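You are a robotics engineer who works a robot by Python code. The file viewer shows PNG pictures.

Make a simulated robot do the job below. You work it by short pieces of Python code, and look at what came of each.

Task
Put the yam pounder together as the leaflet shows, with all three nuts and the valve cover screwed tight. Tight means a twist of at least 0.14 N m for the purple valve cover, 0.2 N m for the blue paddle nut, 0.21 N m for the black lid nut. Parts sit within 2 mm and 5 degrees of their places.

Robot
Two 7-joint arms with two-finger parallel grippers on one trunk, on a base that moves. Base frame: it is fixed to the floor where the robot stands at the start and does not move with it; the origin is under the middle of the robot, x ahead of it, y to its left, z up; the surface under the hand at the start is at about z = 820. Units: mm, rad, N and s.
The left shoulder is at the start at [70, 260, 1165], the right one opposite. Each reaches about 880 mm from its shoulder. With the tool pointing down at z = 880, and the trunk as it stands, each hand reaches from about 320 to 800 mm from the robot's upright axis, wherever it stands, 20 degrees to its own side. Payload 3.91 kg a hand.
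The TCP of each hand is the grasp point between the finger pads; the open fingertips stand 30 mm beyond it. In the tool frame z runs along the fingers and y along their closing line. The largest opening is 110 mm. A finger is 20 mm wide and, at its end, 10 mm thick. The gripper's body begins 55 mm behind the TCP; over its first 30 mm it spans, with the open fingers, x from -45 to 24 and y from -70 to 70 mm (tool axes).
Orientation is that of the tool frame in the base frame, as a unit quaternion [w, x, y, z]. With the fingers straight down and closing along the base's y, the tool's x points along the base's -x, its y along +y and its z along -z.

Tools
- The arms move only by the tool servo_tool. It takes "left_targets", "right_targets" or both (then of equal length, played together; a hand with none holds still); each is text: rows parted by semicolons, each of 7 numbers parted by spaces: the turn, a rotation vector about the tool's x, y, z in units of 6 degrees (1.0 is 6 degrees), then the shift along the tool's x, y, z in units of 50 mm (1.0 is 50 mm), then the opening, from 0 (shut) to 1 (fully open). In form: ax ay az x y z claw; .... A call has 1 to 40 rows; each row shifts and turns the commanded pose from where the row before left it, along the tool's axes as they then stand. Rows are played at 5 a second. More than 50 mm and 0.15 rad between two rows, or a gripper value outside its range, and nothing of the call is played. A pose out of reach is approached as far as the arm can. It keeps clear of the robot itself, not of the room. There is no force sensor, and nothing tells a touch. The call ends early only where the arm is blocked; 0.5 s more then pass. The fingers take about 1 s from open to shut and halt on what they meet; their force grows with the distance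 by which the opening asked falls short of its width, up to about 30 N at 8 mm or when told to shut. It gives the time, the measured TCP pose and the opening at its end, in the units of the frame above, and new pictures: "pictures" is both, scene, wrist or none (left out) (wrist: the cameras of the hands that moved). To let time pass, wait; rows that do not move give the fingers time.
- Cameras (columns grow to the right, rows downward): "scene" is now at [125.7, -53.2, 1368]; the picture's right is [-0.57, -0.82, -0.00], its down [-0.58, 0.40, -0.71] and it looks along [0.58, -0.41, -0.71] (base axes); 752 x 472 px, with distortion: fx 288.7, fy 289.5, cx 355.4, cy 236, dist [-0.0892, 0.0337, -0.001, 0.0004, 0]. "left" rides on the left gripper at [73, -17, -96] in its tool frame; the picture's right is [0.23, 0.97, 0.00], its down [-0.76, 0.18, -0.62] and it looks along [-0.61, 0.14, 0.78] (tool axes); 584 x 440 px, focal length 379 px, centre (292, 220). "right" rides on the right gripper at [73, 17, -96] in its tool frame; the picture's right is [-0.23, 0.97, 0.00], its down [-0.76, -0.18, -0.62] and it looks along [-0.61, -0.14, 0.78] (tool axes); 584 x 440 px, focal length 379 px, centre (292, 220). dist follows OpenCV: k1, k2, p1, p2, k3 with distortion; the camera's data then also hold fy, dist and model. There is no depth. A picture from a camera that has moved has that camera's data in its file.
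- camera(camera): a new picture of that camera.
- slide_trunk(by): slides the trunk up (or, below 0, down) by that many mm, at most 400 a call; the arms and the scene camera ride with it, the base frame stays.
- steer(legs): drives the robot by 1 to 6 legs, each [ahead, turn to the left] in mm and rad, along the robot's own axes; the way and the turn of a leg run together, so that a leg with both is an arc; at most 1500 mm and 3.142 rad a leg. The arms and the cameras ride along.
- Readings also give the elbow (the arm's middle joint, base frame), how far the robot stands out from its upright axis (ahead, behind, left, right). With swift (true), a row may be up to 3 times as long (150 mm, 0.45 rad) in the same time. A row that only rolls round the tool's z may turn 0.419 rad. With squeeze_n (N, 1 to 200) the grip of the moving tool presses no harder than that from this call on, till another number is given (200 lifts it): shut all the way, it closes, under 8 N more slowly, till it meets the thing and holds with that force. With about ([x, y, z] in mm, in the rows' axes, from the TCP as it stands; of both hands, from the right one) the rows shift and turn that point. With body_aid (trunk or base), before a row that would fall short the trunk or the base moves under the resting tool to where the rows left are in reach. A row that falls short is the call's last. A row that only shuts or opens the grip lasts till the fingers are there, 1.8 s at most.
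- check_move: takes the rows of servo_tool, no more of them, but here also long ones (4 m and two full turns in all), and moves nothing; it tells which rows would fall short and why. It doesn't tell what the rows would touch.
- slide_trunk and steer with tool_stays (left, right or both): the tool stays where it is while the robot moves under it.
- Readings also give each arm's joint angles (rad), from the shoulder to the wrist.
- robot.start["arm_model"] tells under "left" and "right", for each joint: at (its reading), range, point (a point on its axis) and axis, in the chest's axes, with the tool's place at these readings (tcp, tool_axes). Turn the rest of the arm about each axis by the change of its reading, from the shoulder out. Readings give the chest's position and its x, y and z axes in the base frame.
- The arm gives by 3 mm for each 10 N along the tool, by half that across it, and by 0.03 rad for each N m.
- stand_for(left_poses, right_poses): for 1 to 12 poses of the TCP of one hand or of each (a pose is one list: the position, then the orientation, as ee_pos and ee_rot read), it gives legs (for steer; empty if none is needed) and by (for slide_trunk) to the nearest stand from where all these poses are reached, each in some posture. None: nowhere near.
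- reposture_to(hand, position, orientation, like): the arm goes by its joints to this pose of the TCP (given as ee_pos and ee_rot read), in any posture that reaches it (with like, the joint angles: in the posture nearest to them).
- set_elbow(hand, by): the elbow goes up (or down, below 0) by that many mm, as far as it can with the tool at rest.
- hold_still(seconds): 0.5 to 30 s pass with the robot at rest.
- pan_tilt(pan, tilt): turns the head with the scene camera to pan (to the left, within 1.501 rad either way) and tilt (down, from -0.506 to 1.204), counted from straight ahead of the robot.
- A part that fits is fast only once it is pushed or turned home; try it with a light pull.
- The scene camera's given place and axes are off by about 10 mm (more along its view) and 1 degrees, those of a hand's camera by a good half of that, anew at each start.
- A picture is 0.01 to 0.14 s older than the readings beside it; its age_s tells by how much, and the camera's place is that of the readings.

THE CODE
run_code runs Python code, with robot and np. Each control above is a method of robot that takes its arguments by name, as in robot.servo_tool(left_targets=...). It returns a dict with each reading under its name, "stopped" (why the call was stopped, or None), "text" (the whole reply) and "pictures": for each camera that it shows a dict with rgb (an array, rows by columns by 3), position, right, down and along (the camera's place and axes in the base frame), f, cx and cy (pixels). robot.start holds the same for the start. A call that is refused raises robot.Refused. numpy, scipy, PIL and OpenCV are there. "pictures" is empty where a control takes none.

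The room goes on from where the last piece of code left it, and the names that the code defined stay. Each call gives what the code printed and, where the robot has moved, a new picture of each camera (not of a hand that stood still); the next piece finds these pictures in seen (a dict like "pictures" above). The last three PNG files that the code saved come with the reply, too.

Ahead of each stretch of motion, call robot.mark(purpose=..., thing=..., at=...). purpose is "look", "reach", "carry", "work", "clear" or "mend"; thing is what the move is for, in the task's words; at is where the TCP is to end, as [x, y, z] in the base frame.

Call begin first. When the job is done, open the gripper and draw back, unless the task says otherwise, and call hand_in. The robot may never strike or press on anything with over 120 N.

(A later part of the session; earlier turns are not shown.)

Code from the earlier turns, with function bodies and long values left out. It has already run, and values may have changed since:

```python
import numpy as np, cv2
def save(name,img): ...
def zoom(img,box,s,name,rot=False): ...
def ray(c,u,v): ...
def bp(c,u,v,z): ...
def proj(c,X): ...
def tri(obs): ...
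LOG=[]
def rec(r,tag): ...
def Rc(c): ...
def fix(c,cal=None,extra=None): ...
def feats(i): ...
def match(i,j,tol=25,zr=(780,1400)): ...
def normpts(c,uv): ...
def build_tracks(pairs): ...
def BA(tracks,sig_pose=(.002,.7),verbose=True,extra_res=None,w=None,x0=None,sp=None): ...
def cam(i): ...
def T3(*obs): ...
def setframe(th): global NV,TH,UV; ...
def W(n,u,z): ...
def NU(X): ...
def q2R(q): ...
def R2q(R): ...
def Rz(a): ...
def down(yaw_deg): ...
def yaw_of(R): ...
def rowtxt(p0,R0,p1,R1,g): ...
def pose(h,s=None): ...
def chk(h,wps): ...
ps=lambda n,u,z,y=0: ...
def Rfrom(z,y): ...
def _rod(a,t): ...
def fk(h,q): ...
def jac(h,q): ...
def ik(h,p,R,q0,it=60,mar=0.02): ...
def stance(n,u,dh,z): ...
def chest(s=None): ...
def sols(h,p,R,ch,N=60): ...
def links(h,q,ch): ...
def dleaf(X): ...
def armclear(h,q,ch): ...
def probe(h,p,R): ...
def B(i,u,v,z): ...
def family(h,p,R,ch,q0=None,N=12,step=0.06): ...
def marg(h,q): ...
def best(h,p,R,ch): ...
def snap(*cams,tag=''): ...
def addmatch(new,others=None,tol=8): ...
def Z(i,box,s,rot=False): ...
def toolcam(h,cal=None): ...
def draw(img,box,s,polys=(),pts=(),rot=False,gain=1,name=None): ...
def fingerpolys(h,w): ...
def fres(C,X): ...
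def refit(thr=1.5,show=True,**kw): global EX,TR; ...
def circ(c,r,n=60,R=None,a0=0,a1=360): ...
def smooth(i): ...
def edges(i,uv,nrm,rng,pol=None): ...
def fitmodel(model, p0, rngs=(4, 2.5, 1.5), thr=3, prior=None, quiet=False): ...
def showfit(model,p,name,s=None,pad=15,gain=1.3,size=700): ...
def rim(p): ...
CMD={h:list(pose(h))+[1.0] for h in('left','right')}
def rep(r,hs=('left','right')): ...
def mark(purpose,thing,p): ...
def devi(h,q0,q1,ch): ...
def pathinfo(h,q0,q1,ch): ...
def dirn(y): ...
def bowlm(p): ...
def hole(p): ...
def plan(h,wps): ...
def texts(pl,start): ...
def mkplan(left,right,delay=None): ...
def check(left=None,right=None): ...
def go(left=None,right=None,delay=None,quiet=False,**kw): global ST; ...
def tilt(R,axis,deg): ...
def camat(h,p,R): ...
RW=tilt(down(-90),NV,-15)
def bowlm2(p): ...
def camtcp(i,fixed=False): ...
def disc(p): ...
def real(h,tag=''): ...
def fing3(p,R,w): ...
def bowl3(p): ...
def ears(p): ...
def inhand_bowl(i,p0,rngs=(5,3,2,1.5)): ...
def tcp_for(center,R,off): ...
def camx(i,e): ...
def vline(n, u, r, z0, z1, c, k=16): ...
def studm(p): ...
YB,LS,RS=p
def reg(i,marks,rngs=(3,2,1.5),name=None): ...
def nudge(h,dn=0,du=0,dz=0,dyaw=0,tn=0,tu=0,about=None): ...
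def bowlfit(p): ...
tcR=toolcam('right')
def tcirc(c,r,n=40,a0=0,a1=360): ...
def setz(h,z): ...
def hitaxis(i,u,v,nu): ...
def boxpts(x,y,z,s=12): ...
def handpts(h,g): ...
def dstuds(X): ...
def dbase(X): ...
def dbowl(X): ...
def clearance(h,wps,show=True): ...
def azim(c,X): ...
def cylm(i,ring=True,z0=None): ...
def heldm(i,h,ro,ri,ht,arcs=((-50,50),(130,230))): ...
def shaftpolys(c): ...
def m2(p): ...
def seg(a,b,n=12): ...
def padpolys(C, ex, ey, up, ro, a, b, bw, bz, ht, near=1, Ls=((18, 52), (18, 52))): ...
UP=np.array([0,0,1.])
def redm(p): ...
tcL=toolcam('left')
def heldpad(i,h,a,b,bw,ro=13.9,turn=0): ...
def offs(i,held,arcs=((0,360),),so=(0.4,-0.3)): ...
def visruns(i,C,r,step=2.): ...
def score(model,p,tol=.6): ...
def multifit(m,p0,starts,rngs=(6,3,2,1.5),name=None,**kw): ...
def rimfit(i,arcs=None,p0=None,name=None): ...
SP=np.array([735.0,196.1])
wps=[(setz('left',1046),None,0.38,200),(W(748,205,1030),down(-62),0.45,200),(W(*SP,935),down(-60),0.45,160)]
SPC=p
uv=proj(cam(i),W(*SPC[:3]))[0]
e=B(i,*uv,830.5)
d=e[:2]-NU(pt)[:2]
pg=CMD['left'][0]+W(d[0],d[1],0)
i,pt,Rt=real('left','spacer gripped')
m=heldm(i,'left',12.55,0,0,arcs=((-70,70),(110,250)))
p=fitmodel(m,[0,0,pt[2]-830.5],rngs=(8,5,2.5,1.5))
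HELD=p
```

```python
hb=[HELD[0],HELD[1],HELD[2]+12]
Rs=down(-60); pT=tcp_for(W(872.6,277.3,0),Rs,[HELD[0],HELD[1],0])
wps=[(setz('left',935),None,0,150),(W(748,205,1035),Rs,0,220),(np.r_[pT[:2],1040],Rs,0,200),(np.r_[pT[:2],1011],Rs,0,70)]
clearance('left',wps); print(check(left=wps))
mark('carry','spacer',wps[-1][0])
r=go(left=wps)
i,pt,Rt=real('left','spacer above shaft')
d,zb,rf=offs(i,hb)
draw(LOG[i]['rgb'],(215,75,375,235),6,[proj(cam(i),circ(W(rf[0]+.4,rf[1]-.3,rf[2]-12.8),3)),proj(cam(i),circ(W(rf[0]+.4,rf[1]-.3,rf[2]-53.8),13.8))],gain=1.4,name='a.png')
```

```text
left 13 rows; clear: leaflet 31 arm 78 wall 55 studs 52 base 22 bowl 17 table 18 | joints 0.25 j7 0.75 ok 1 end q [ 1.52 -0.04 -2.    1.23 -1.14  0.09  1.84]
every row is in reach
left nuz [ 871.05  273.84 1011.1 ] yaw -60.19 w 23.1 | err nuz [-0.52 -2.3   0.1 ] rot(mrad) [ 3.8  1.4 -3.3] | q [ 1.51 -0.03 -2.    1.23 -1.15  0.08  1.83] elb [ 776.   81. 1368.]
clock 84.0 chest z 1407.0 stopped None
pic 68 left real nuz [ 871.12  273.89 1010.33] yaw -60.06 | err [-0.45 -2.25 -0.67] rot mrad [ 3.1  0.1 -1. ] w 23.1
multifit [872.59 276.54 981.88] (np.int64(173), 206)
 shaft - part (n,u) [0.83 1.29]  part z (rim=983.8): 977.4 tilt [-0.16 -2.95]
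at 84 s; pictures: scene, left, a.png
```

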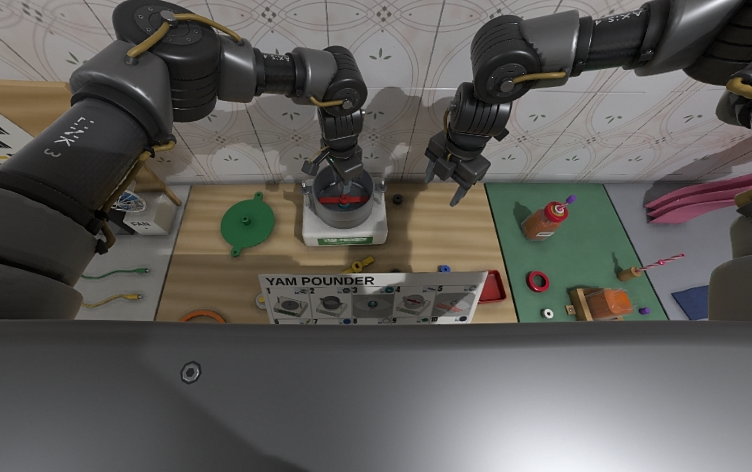

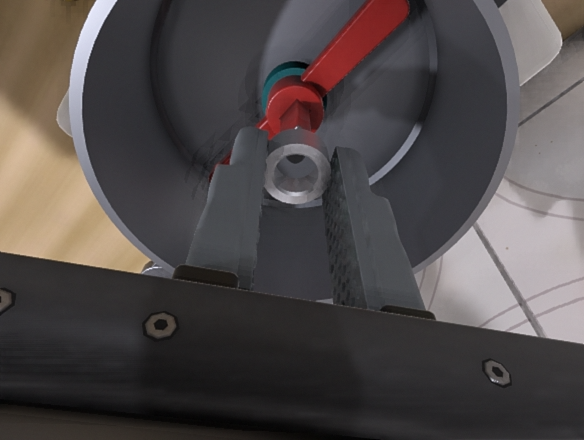

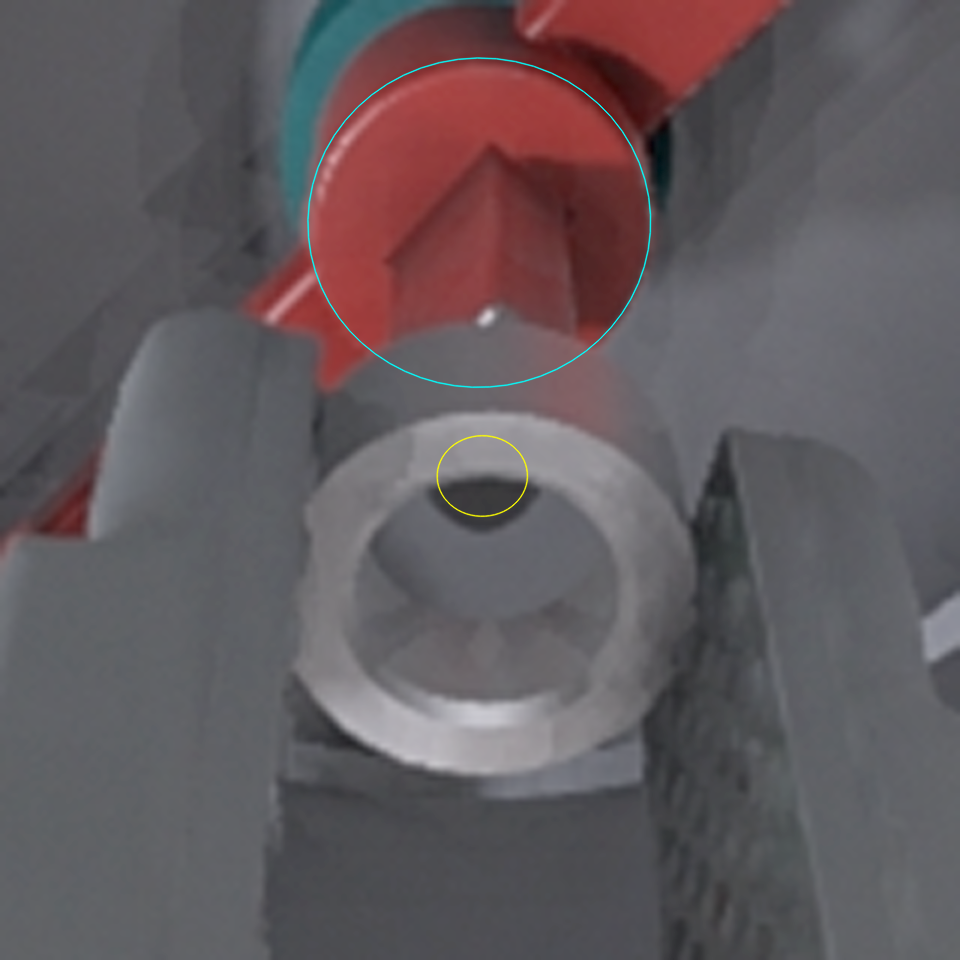

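```python
p1,R1=nudge('left',d[0]*.9,d[1]*.9,-5)
mark('carry','spacer',np.r_[p1[:2],963])
r=go(left=[(p1,R1,0,25),(p1+[0,0,-(zb-5-960)],None,0,35)],quiet=True)
i,pt,Rt=real('left','spacer on thread')
d,zb,rf=offs(i,hb)
draw(LOG[i]['rgb'],(245,115,345,225),9,[proj(cam(i),circ(W(rf[0]+.4,rf[1]-.3,rf[2]-12.8),3)),proj(tcL,tcirc([hb[0],hb[1],hb[2]-(971-zb)],3))],gain=1.3,name='a.png')
```

```text
pic 69 left real nuz [871.88 277.48 992.61] yaw -60.09 | err [-0.45  0.18 -0.97] rot mrad [ 5.2  0.5 -1.6] w 23.1
multifit [872.42 277.48 981.73] (np.int64(162), 168)
 shaft - part (n,u) [-0.06 -1.46]  part z (rim=983.8): 960.0 tilt [ 0.54 -4.89]
at 85 s; pictures: scene, left, a.png
```

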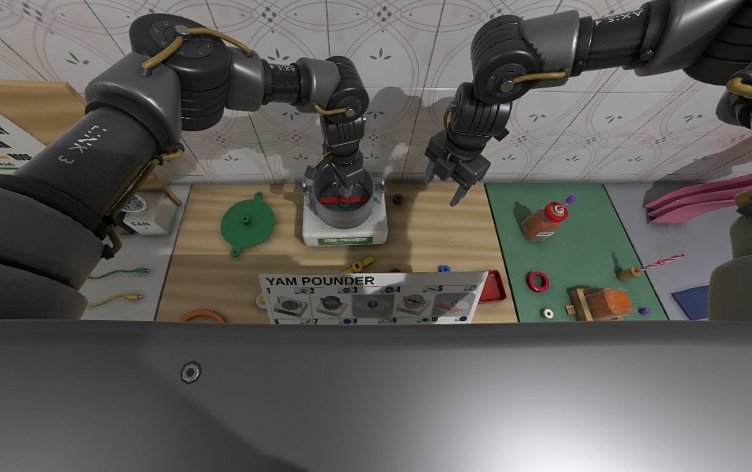

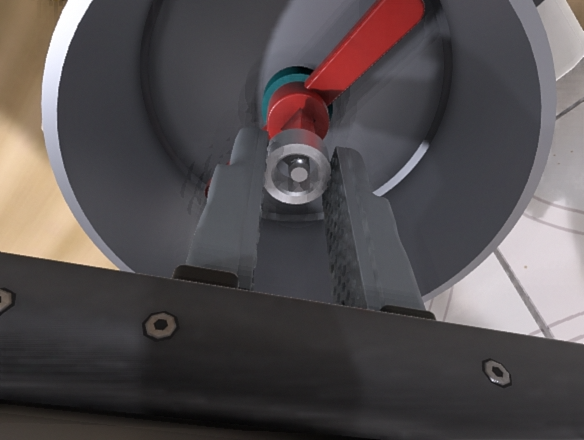

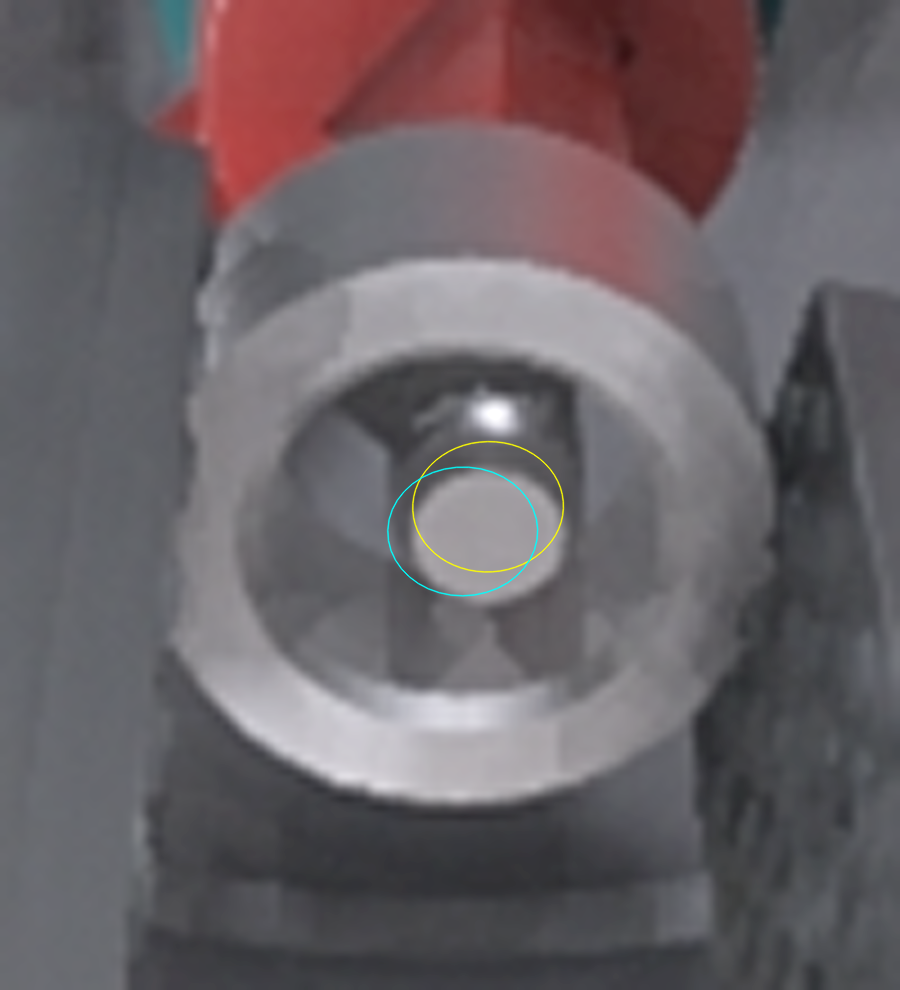

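```python
z0=CMD['left'][0][2]; seat=z0-(zb-930.2)
p1,R1=nudge('left',0.1,-1.1,-1.5)
r=go(left=[(p1,R1,0,10),(p1+[0,0,-8],None,0,20)],quiet=True)
i,pt,Rt=real('left','spacer on flats')
if pt[2]-CMD['left'][0][2]<1.8:
    r=go(left=[(setz('left',seat+4),None,0,45),(setz('left',seat-3.5),None,0,20)])
    i,pt,Rt=real('left','spacer pressed')
print(seat)
ir=snap('right')[0]
draw(LOG[i]['rgb'],(220,80,380,280),5,gain=1.4,name='a.png')
zoom(LOG[ir]['rgb'],(0,130,220,350),5,'b.png')
```

```text
pic 70 left real nuz [872.69 276.98 983.7 ] yaw -60.05 | err [ 0.27  0.78 -0.38] rot mrad [ 3.1  0.9 -0.8] w 23.1
left nuz [871.99 275.84 964.4 ] yaw -60.19 w 23.1 | err nuz [-0.43 -0.36  4.12] rot(mrad) [ 3.8  1.4 -3.3] | q [ 1.42 -0.07 -2.04  1.1  -1.09  0.06  1.76] elb [ 766.   95. 1334.]
clock 87.2 chest z 1405.4 stopped None
pic 71 left real nuz [873.68 275.29 964.12] yaw -60.05 | err [ 1.26 -0.91  3.83] rot mrad [ 2.8  1.6 -1. ] w 23.1
963.7833907652597
at 87 s; pictures: scene, left, a.png, b.png
```

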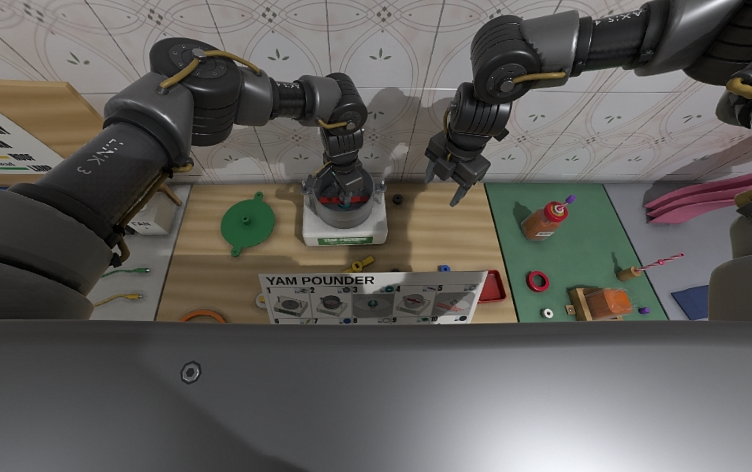

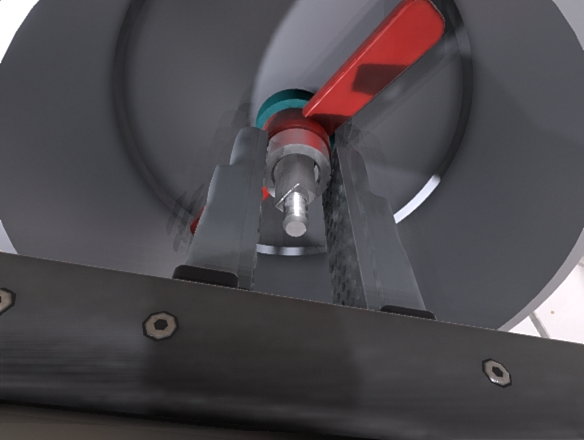

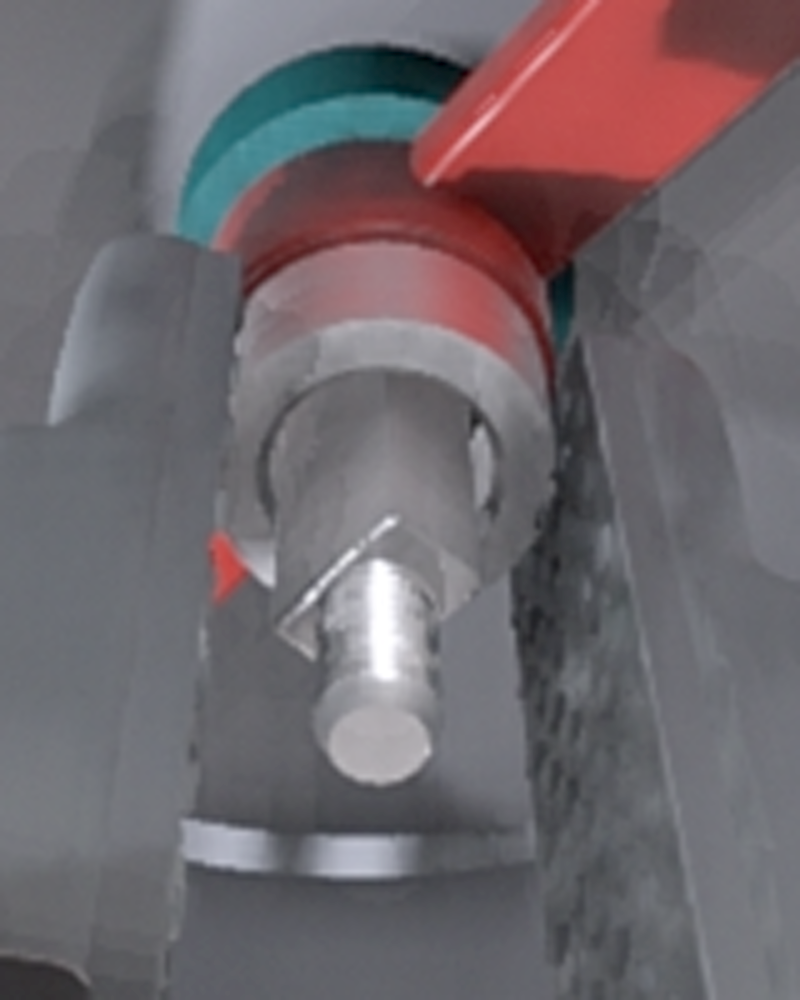

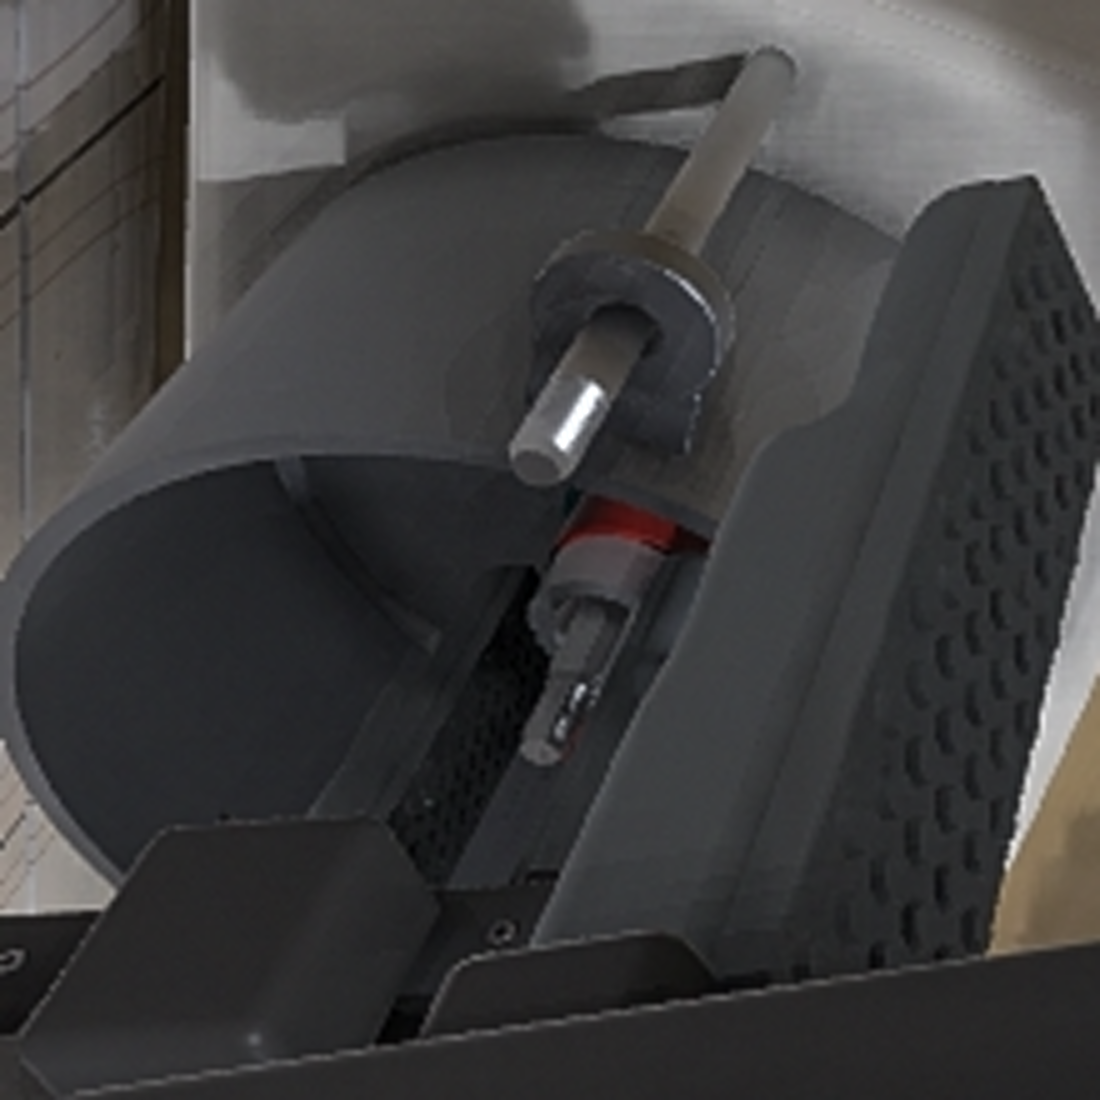

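```python
def yelm(js):
    def m(p):
        n,u,z,y,ro,a,b,bw=p; out=[]
        for j in js: out+=[(j,cam(j),P,None) for P in padpolys(W(n,u,z),dirn(y),dirn(y+90),UP,ro,a,b,bw,6,16,Ls=((24,48),(24,48)))]
        return out
    return m
m=yelm([21,30,34,12]); p=fitmodel(m,[716.5,309.2,834.3,115,13.8,4.55,6.55,7.8],rngs=(4,2.5,1.5)); showfit(m,p,'a.png',size=500); YEL=p
for y in(115,128,140):
    wps=[(W(735,350,1040),down(y),0.45,200),(W(YEL[0],YEL[1],935),down(y),0.45,150),(W(YEL[0],YEL[1],853),down(y),0.4,150)]
    o=clearance('right',wps); print('   at grasp',o[-1].round(1))
```

```text
fit [715.26 309.9  833.01 119.14  13.83   4.67   6.58   7.87] n 540 med 0.34 sd [0.03 0.04 0.05 0.05 0.03 0.06 0.04 0.03]
right 12 rows; clear: leaflet 30 arm 60 wall 144 studs 80 base 8 bowl 7 table 4 | joints 0.24 j7 1.67 ok 1 end q [ 1.19 -0.08 -2.15  1.4  -0.98 -0.29  1.05]
   at grasp [ 62.4  68.8 219.5 105.9   8.    7.5   4.    0.3   1.9   1. ]
right 12 rows; clear: leaflet 30 arm 60 wall 142 studs 81 base 8 bowl 7 table 4 | joints 0.26 j7 1.90 ok 1 end q [ 1.2  -0.09 -2.16  1.4  -0.97 -0.28  0.84]
   at grasp [ 62.7  68.7 220.5  83.    8.    7.3   4.    0.3   2.2   1. ]
right 12 rows; clear: leaflet 33 arm 60 wall 141 studs 65 base 8 bowl 13 table 4 | joints 0.27 j7 2.10 ok 1 end q [ 1.2  -0.1  -2.18  1.41 -0.96 -0.27  0.64]
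   at grasp [ 62.3  68.6 204.8  65.2   8.1  13.4   4.    0.3   2.4   1. ]
at 87 s; pictures: a.png
```

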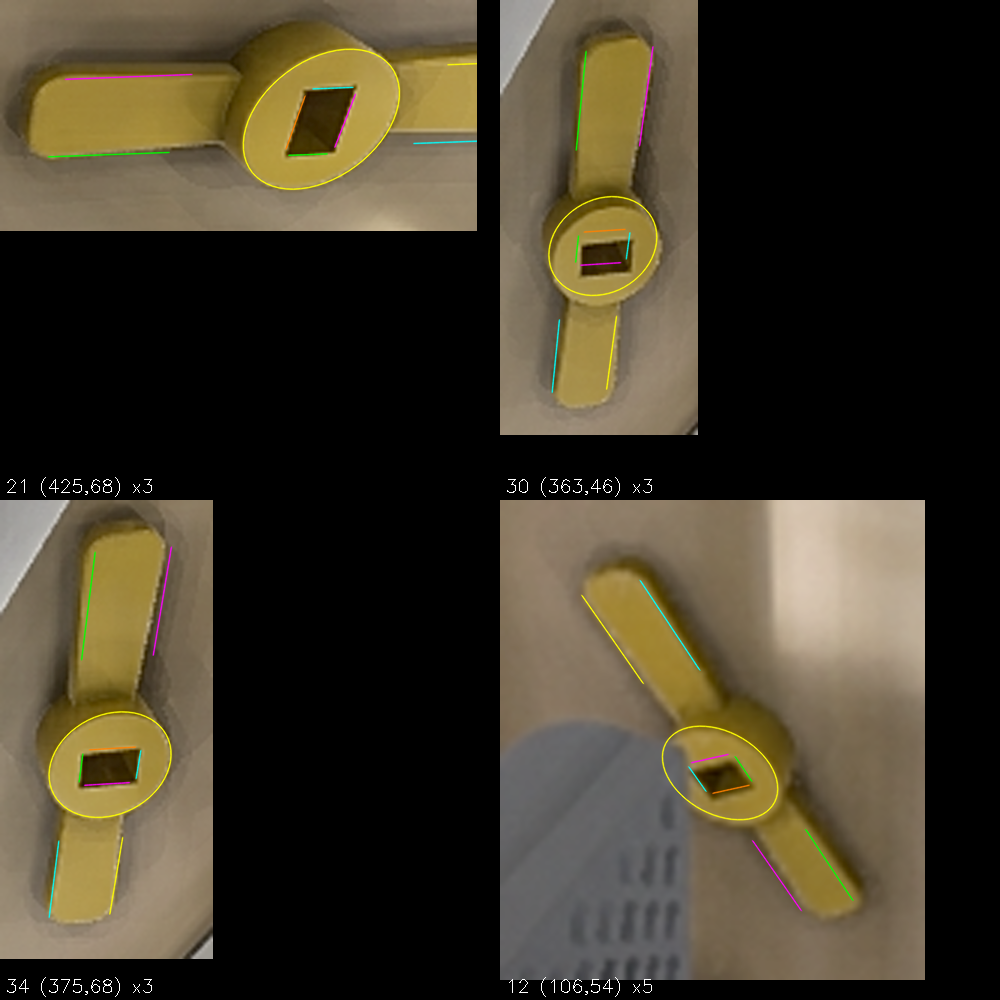

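```python
mark('clear','spacer',setz('left',1040))
r=go(left=[(setz('left',963.5),None,0),(None,None,0.36),(setz('left',1020),None,0.36,180)],quiet=True)
pW=W(850,55,1130)
Lw=[(W(866,240,1075),down(-68),0.6,220),(pW,RW,1.0,220)]
Rw=[(W(740,360,1040),down(135),0.45,200),(W(YEL[0],YEL[1],938),down(135),0.45,150)]
clearance('left',Lw); clearance('right',Rw); print(check(Lw,Rw))
mark('reach','yellow paddle',Rw[-1][0])
r=go(left=Lw,right=Rw,delay={'right':3})
i,pt,Rt=real('right','over yellow'); il,isc=snap('left','scene')
def yelm1(p):
    n,u,z,y=p
    return [(i,cam(i),P,None) for P in padpolys(W(n,u,z),dirn(y),dirn(y+90),UP,13.7,4.58,6.55,7.8,8,16,Ls=((22,50),(22,40)))]
p=multifit(yelm1,[YEL[0],YEL[1],834,118.5],[np.array([a,b,0,0.]) for a in(-1.5,0,1.5) for b in(-1.5,0,1.5)],prior=[5,5,.5,5],name='a.png'); YE1=p
```

```text
left 7 rows; clear: leaflet 171 arm 228 wall 55 studs 55 base 104 bowl 37 table 185 | joints 0.27 j7 1.17 ok 1 end q [ 1.78  0.72 -1.98  1.81 -1.03  0.2   1.13]
right 8 rows; clear: leaflet 32 arm 60 wall 142 studs 74 base 37 bowl 13 table 89 | joints 0.27 j7 2.04 ok 1 end q [ 1.36 -0.05 -2.07  1.66 -1.1  -0.25  0.9 ]
every row is in reach
left nuz [ 848.48   57.1  1130.  ] yaw -90.10 w 109.7 | err nuz [-1.52  2.1   0.  ] rot(mrad) [ 0.6  5.8 -0.2] | q [ 1.78  0.72 -1.97  1.82 -1.04  0.2   1.14] elb [ 703. -190. 1450.]
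right nuz [715.67 308.89 938.2 ] yaw 135.06 w 49.9 | err nuz [ 0.41 -1.    0.2 ] rot(mrad) [-3.5 -2.8  1.1] | q [ 1.37 -0.06 -2.06  1.66 -1.11 -0.24  0.9 ] elb [ 753.  512. 1312.]
clock 91.3 chest z 1402.4 stopped None
pic 73 right real nuz [716.64 308.46 937.85] yaw 135.03 | err [ 1.37 -1.43 -0.15] rot mrad [-3.7 -2.6  0.6] w 49.9
multifit [716.04 310.19 834.8  120.57] (np.int64(167), 188)
at 91 s; pictures: scene, right, left, a.png
```

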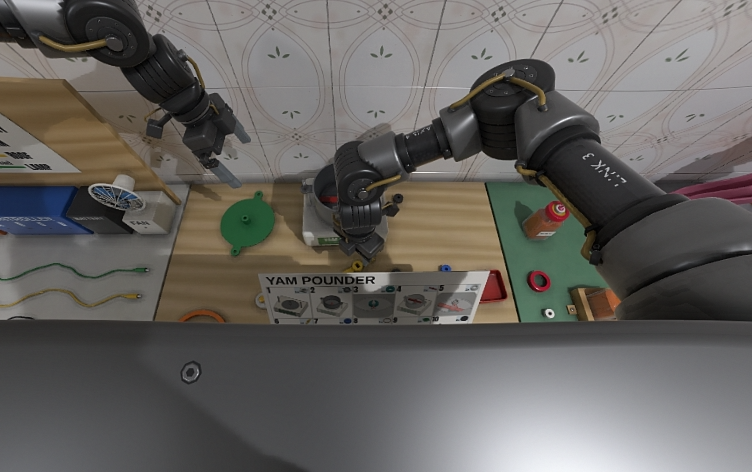

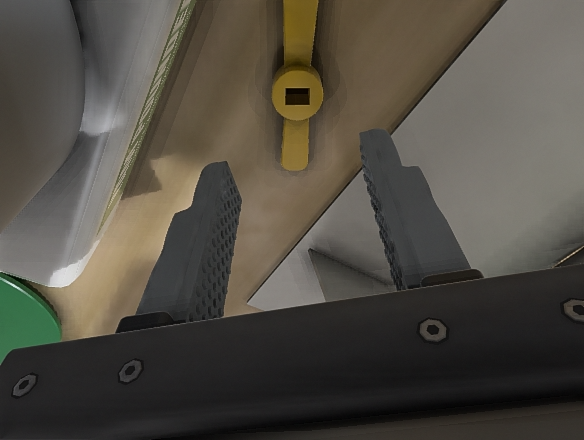

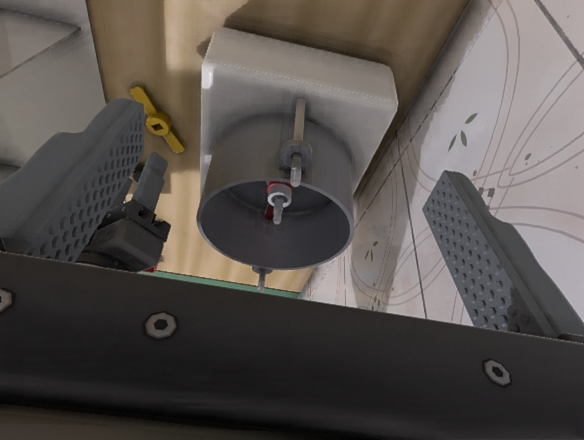

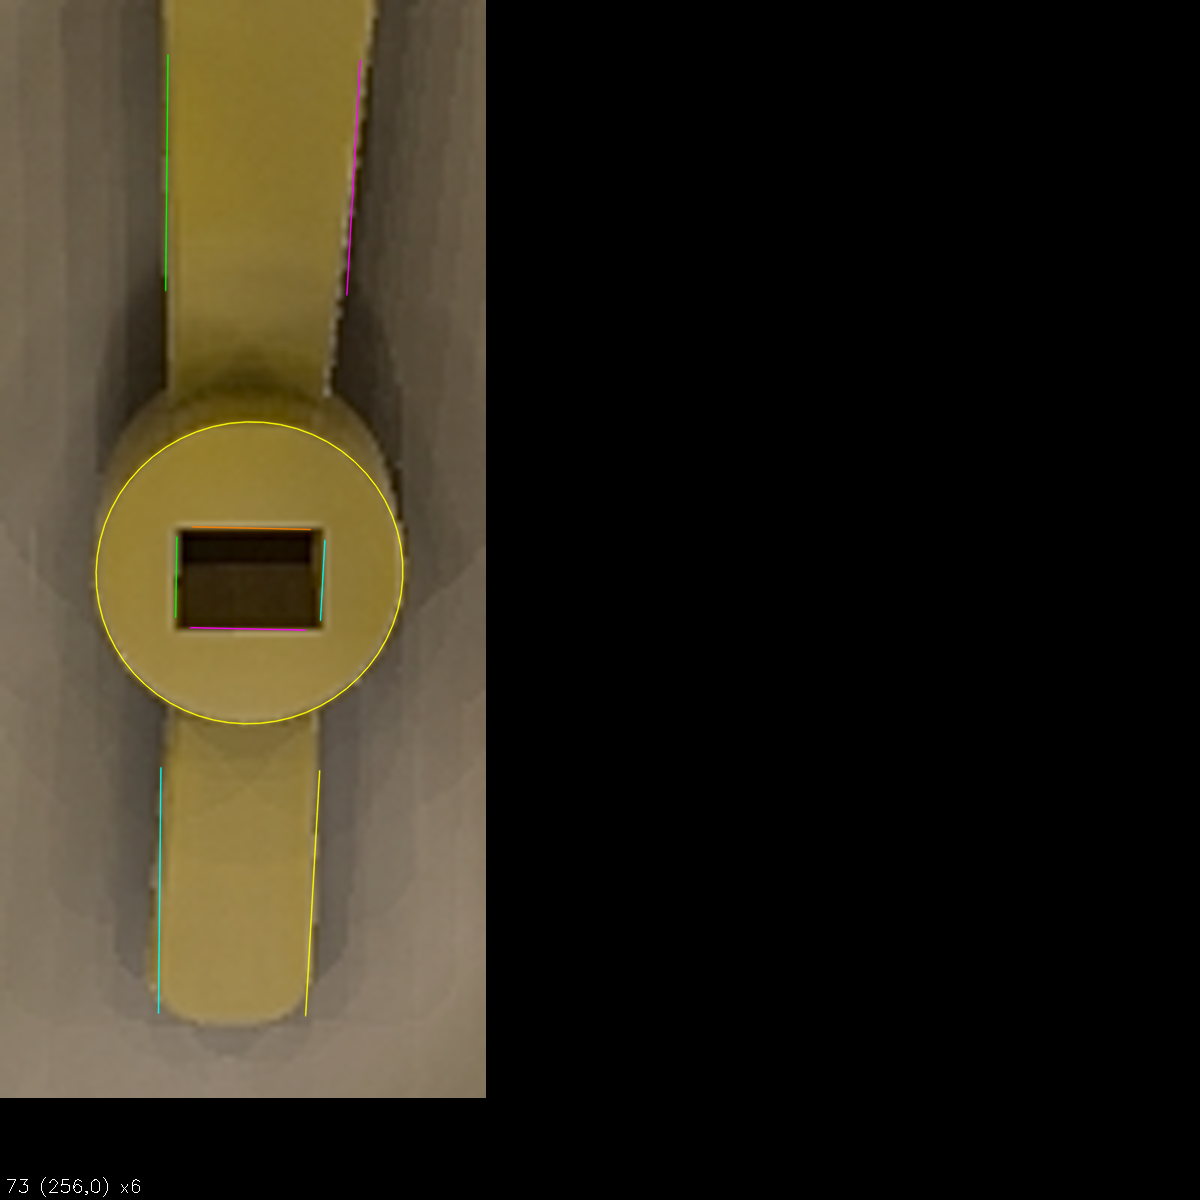

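```python
d=YE1[:2]-NU(pt)[:2]; pg=CMD['right'][0]+W(d[0]*.7,d[1]*.7,0); pg[2]=853.5; print(d)
mark('reach','yellow paddle',pg)
r=go(right=[(pg+[0,0,18],None,0.40,130),(pg,None,0.38,50),(None,None,0)])
i,pt,Rt=real('right','yellow gripped'); snap('left')
m=heldpad(i,'right',4.58,6.55,7.8,ro=13.7)
p=multifit(m,[0,0,pt[2]-834.3,14.5],[np.array([a,0,b,0.]) for a in(-2,0,2) for b in(-1,0,1)],name='a.png'); HELD=p
```

```text
[-0.6   1.72]
right nuz [714.76 312.52 853.6 ] yaw 135.00 w 26.3 | err nuz [-0.09  1.42  0.1 ] rot(mrad) [0. 0. 0.] | q [ 1.2  -0.08 -2.16  1.42 -0.97 -0.29  0.72] elb [ 731.  503. 1254.]
clock 93.2 chest z 1406.0 stopped None
pic 76 right real nuz [715.63 311.29 853.58] yaw 135.02 | err [0.79 0.18 0.08] rot mrad [-1.9  1.4  0.3] w 26.3
multifit [-3.03 -0.52 21.64 13.74] (np.int64(126), 188)
at 93 s; pictures: scene, right, a.png
```

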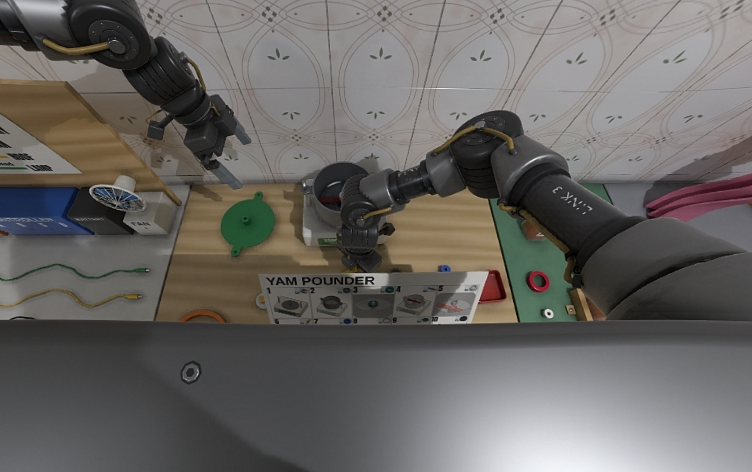

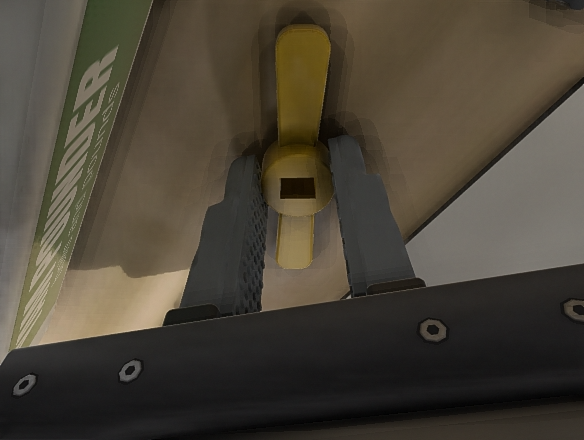

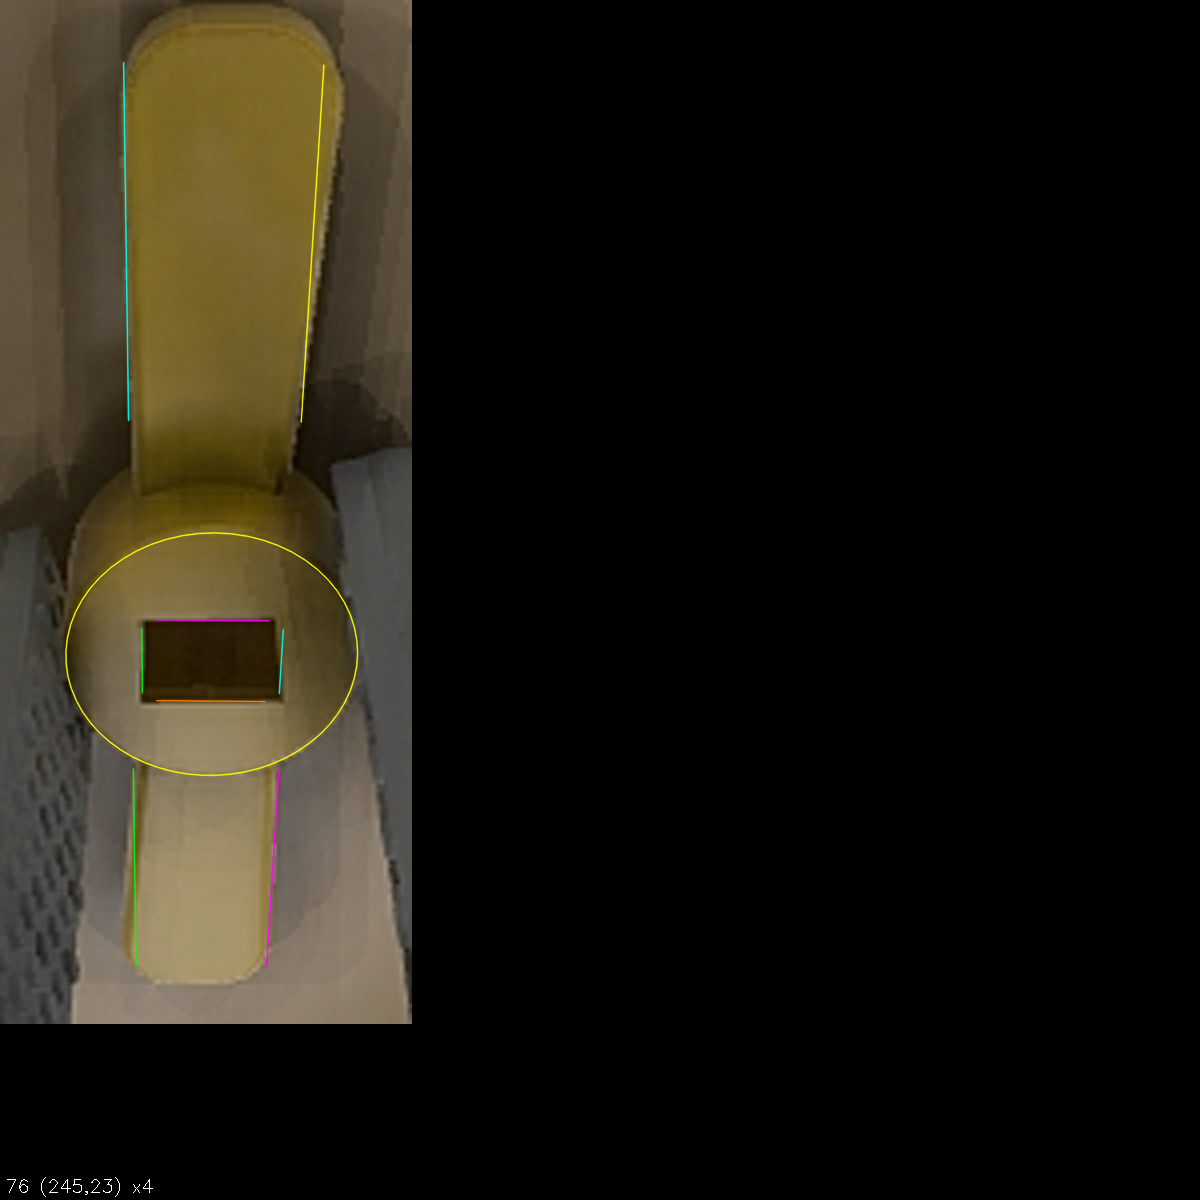

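```python
def onray(c,X,z):
    o=np.array(c['position']); d=np.array(X[:3])-o; return o+d*(z-o[2])/d[2]
h3=onray(tcR,HELD,19.5); print(h3); hb=[h3[0],h3[1],h3[2]+16]
yT=180+YB+HELD[3]; Rs=down(yT); pT=tcp_for(W(873.0,276.0,0),Rs,[hb[0],hb[1],0])
wps=[(setz('right',935),None,0,130),(W(735,310,1038),down(137),0,200),(np.r_[pT[:2],1042],Rs,0,200),(np.r_[pT[:2],1013],Rs,0,60)]
clearance('right',wps); print(check(right=wps))
mark('carry','yellow paddle',wps[-1][0])
r=go(right=wps)
i,pt,Rt=real('right','yellow above shaft'); il=snap('left')[0]
d,zb,rf=offs(i,hb)
def heldhub(i,h,a,b,ro=13.7):
    c=toolcam(h)
    def m(p):
        x,y,z,ang=p; t=np.radians(ang); ex=np.array([np.cos(t),np.sin(t),0]); ey=np.array([-np.sin(t),np.cos(t),0]); C=np.array([x,y,z])
        out=padpolys(C,ex,ey,-UP,ro,a,b,0,0,16,Ls=(None,None))
        for d_ in(1,-1):
            for s in(1,-1): out.append(seg(C+d_*20*ex+s*7.1*ey+[0,0,7],C+d_*45*ex+s*8.3*ey+[0,0,7],16))
        return [(i,c,P,None) for P in out]
    return m
p=multifit(heldhub(i,'right',4.58,6.55),[*h3,13.7],[np.zeros(4)],name='a.png',prior=[3,3,1,3])
zoom(LOG[il]['rgb'],(190,140,370,290),6,'b.png')
```

```text
[-1.6  -0.24 19.5 ]
right 17 rows; clear: leaflet 32 arm 60 wall 16 studs 68 base 19 bowl 11 table 15 | joints 0.17 j7 2.04 ok 1 end q [ 1.58 -0.23 -2.22  1.09 -0.98  0.3  -0.44]
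every row is in reach
right nuz [ 875.93  276.43 1012.6 ] yaw -164.93 w 26.3 | err nuz [ 1.32  0.61 -0.4 ] rot(mrad) [-1.3  2.5  3. ] | q [ 1.57 -0.22 -2.16  1.08 -1.03  0.26 -0.47] elb [ 754.  452. 1385.]
clock 97.0 chest z 1405.0 stopped None
pic 78 right real nuz [ 874.58  275.34 1012.11] yaw -165.05 | err [-0.03 -0.48 -0.89] rot mrad [-2.8  4.   0.9] w 26.3
multifit [871.47 276.76 981.76] (np.int64(207), 261)
 shaft - part (n,u) [-0.92  1.09]  part z (rim=983.8): 978.5 tilt [4.36 3.17]
multifit [-2.07 -0.37 20.13 14.01] (np.int64(92), 172)
at 97 s; pictures: scene, right, a.png, b.png
```

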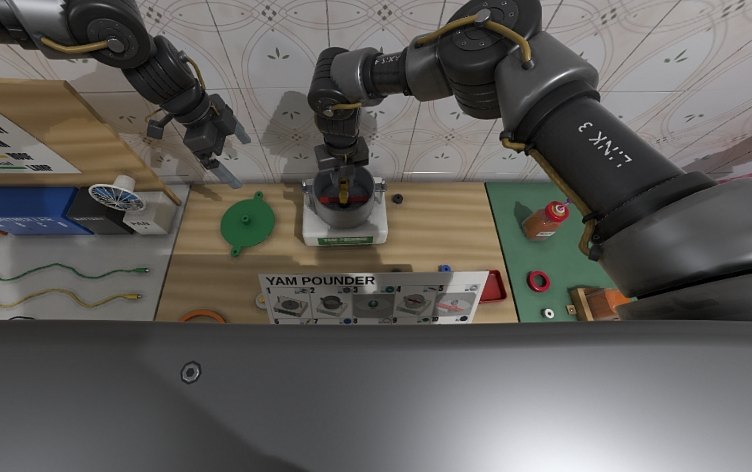

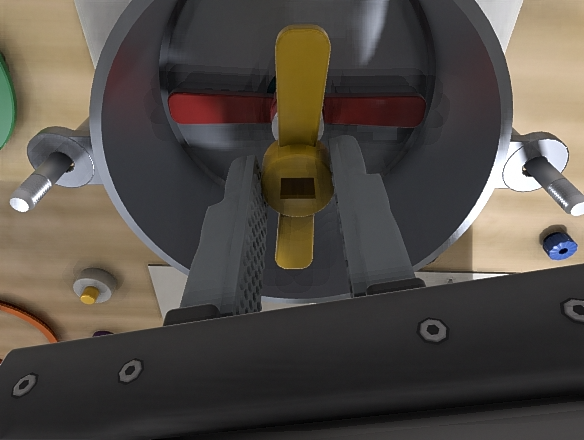

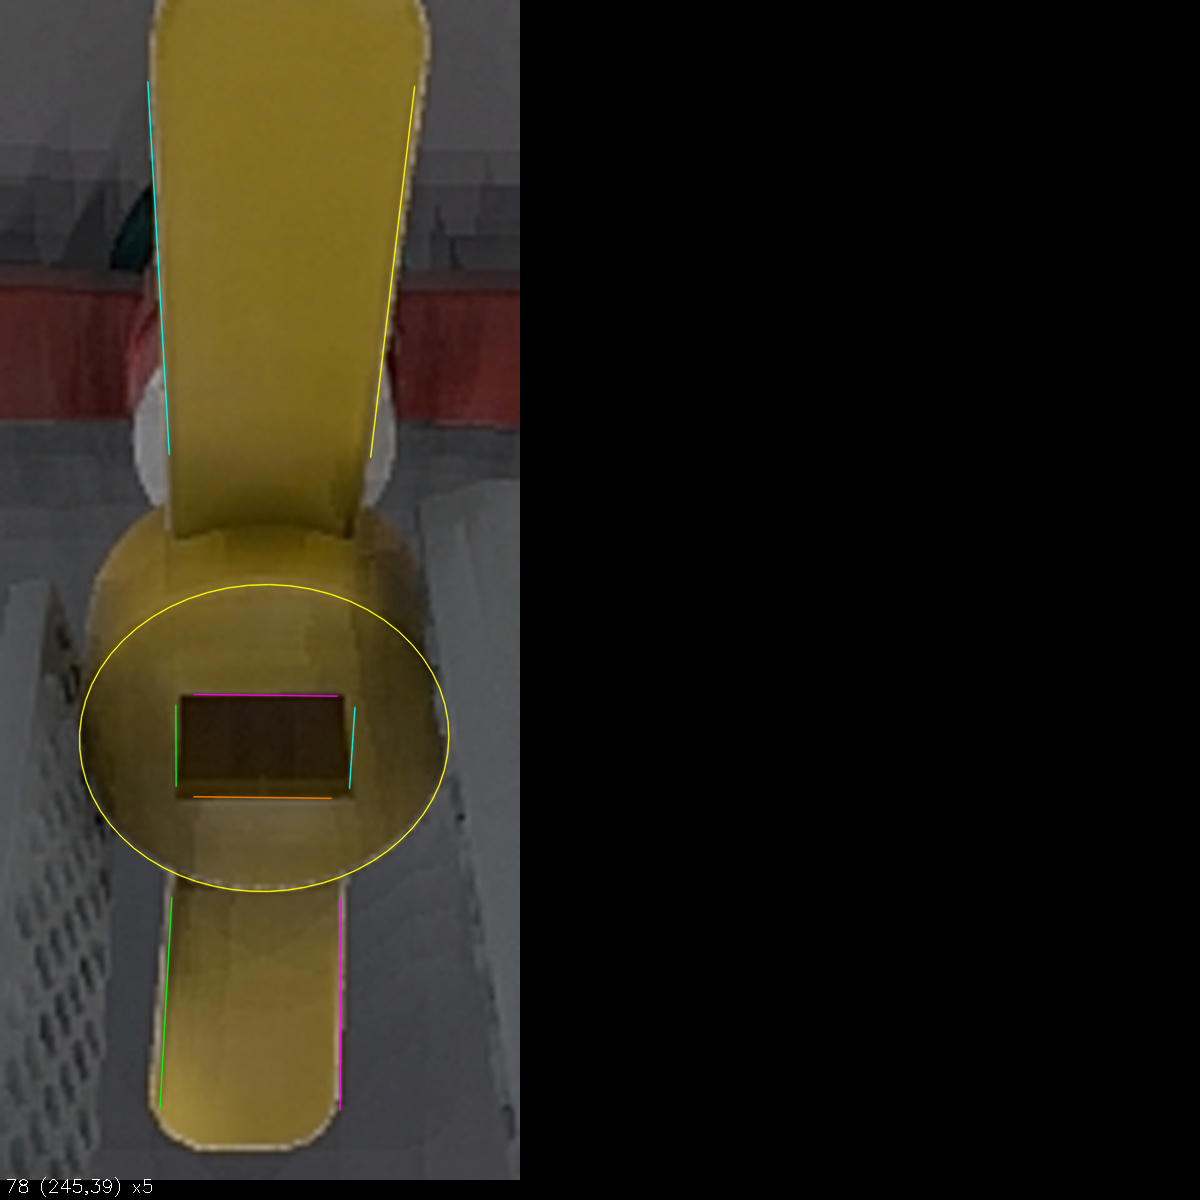

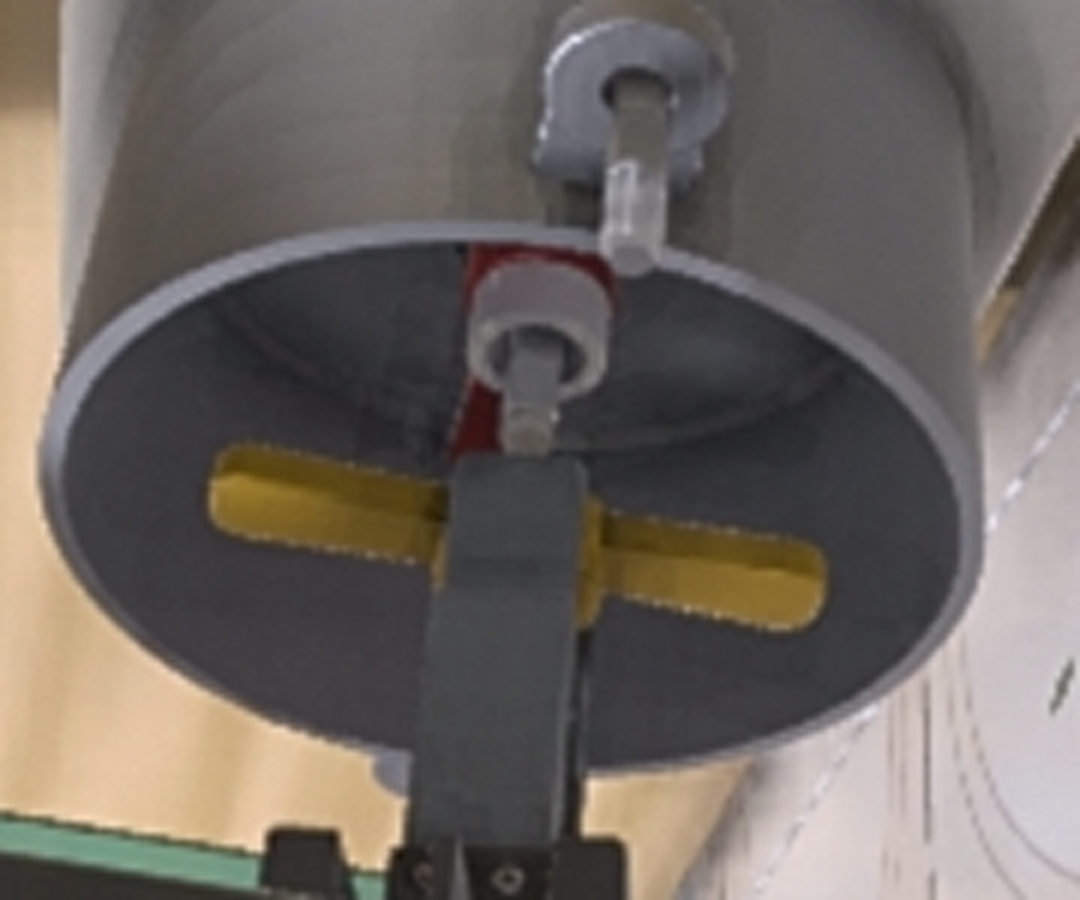

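```python
hb=[-1.8,-0.3,35.8]
p1,R1=nudge('right',-0.7,1.0,-(zb-973.8),0,1.5,-2,about=pt+Rt@hb)
mark('carry','yellow paddle',np.r_[p1[:2],977])
r=go(right=[(p1,R1,0,15)],quiet=True)
i,pt,Rt=real('right','yellow near tip')
d,zb,rf=offs(i,hb)
if np.abs(d).max()<1.2:
    p1,R1=nudge('right',d[0]*.7,d[1]*.7,-(zb-960))
    r=go(right=[(p1,R1,0,20)],quiet=True)
    i,pt,Rt=real('right','yellow on thread')
    d,zb,rf=offs(i,hb)
il=snap('left')[0]
draw(LOG[i]['rgb'],(245,125,345,235),9,[proj(cam(i),circ(W(rf[0]+.4,rf[1]-.3,rf[2]-11.5),3)),proj(tcR,tcirc([hb[0],hb[1],hb[2]-(972.3-zb)],3))],gain=1.5,name='a.png')
zoom(LOG[il]['rgb'],(190,140,370,290),6,'b.png')
```

```text
pic 80 right real nuz [ 874.55  275.99 1007.11] yaw -165.08 | err [ 0.57 -0.89 -1.17] rot mrad [-1.6  5.2  0.4] w 26.3
multifit [871.75 276.28 981.61] (np.int64(194), 230)
 shaft - part (n,u) [-0.96 -0.1 ]  part z (rim=983.8): 973.3 tilt [3.55 0.26]
pic 81 right real nuz [874.4  274.33 995.04] yaw -165.06 | err [ 1.08 -2.47  0.08] rot mrad [-3.3  6.4  0.8] w 26.3
multifit [873.19 275.44 983.21] (np.int64(181), 196)
 shaft - part (n,u) [0.81 0.76]  part z (rim=983.8): 959.7 tilt [4.81 1.89]
at 99 s; pictures: scene, right, a.png, b.png
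```

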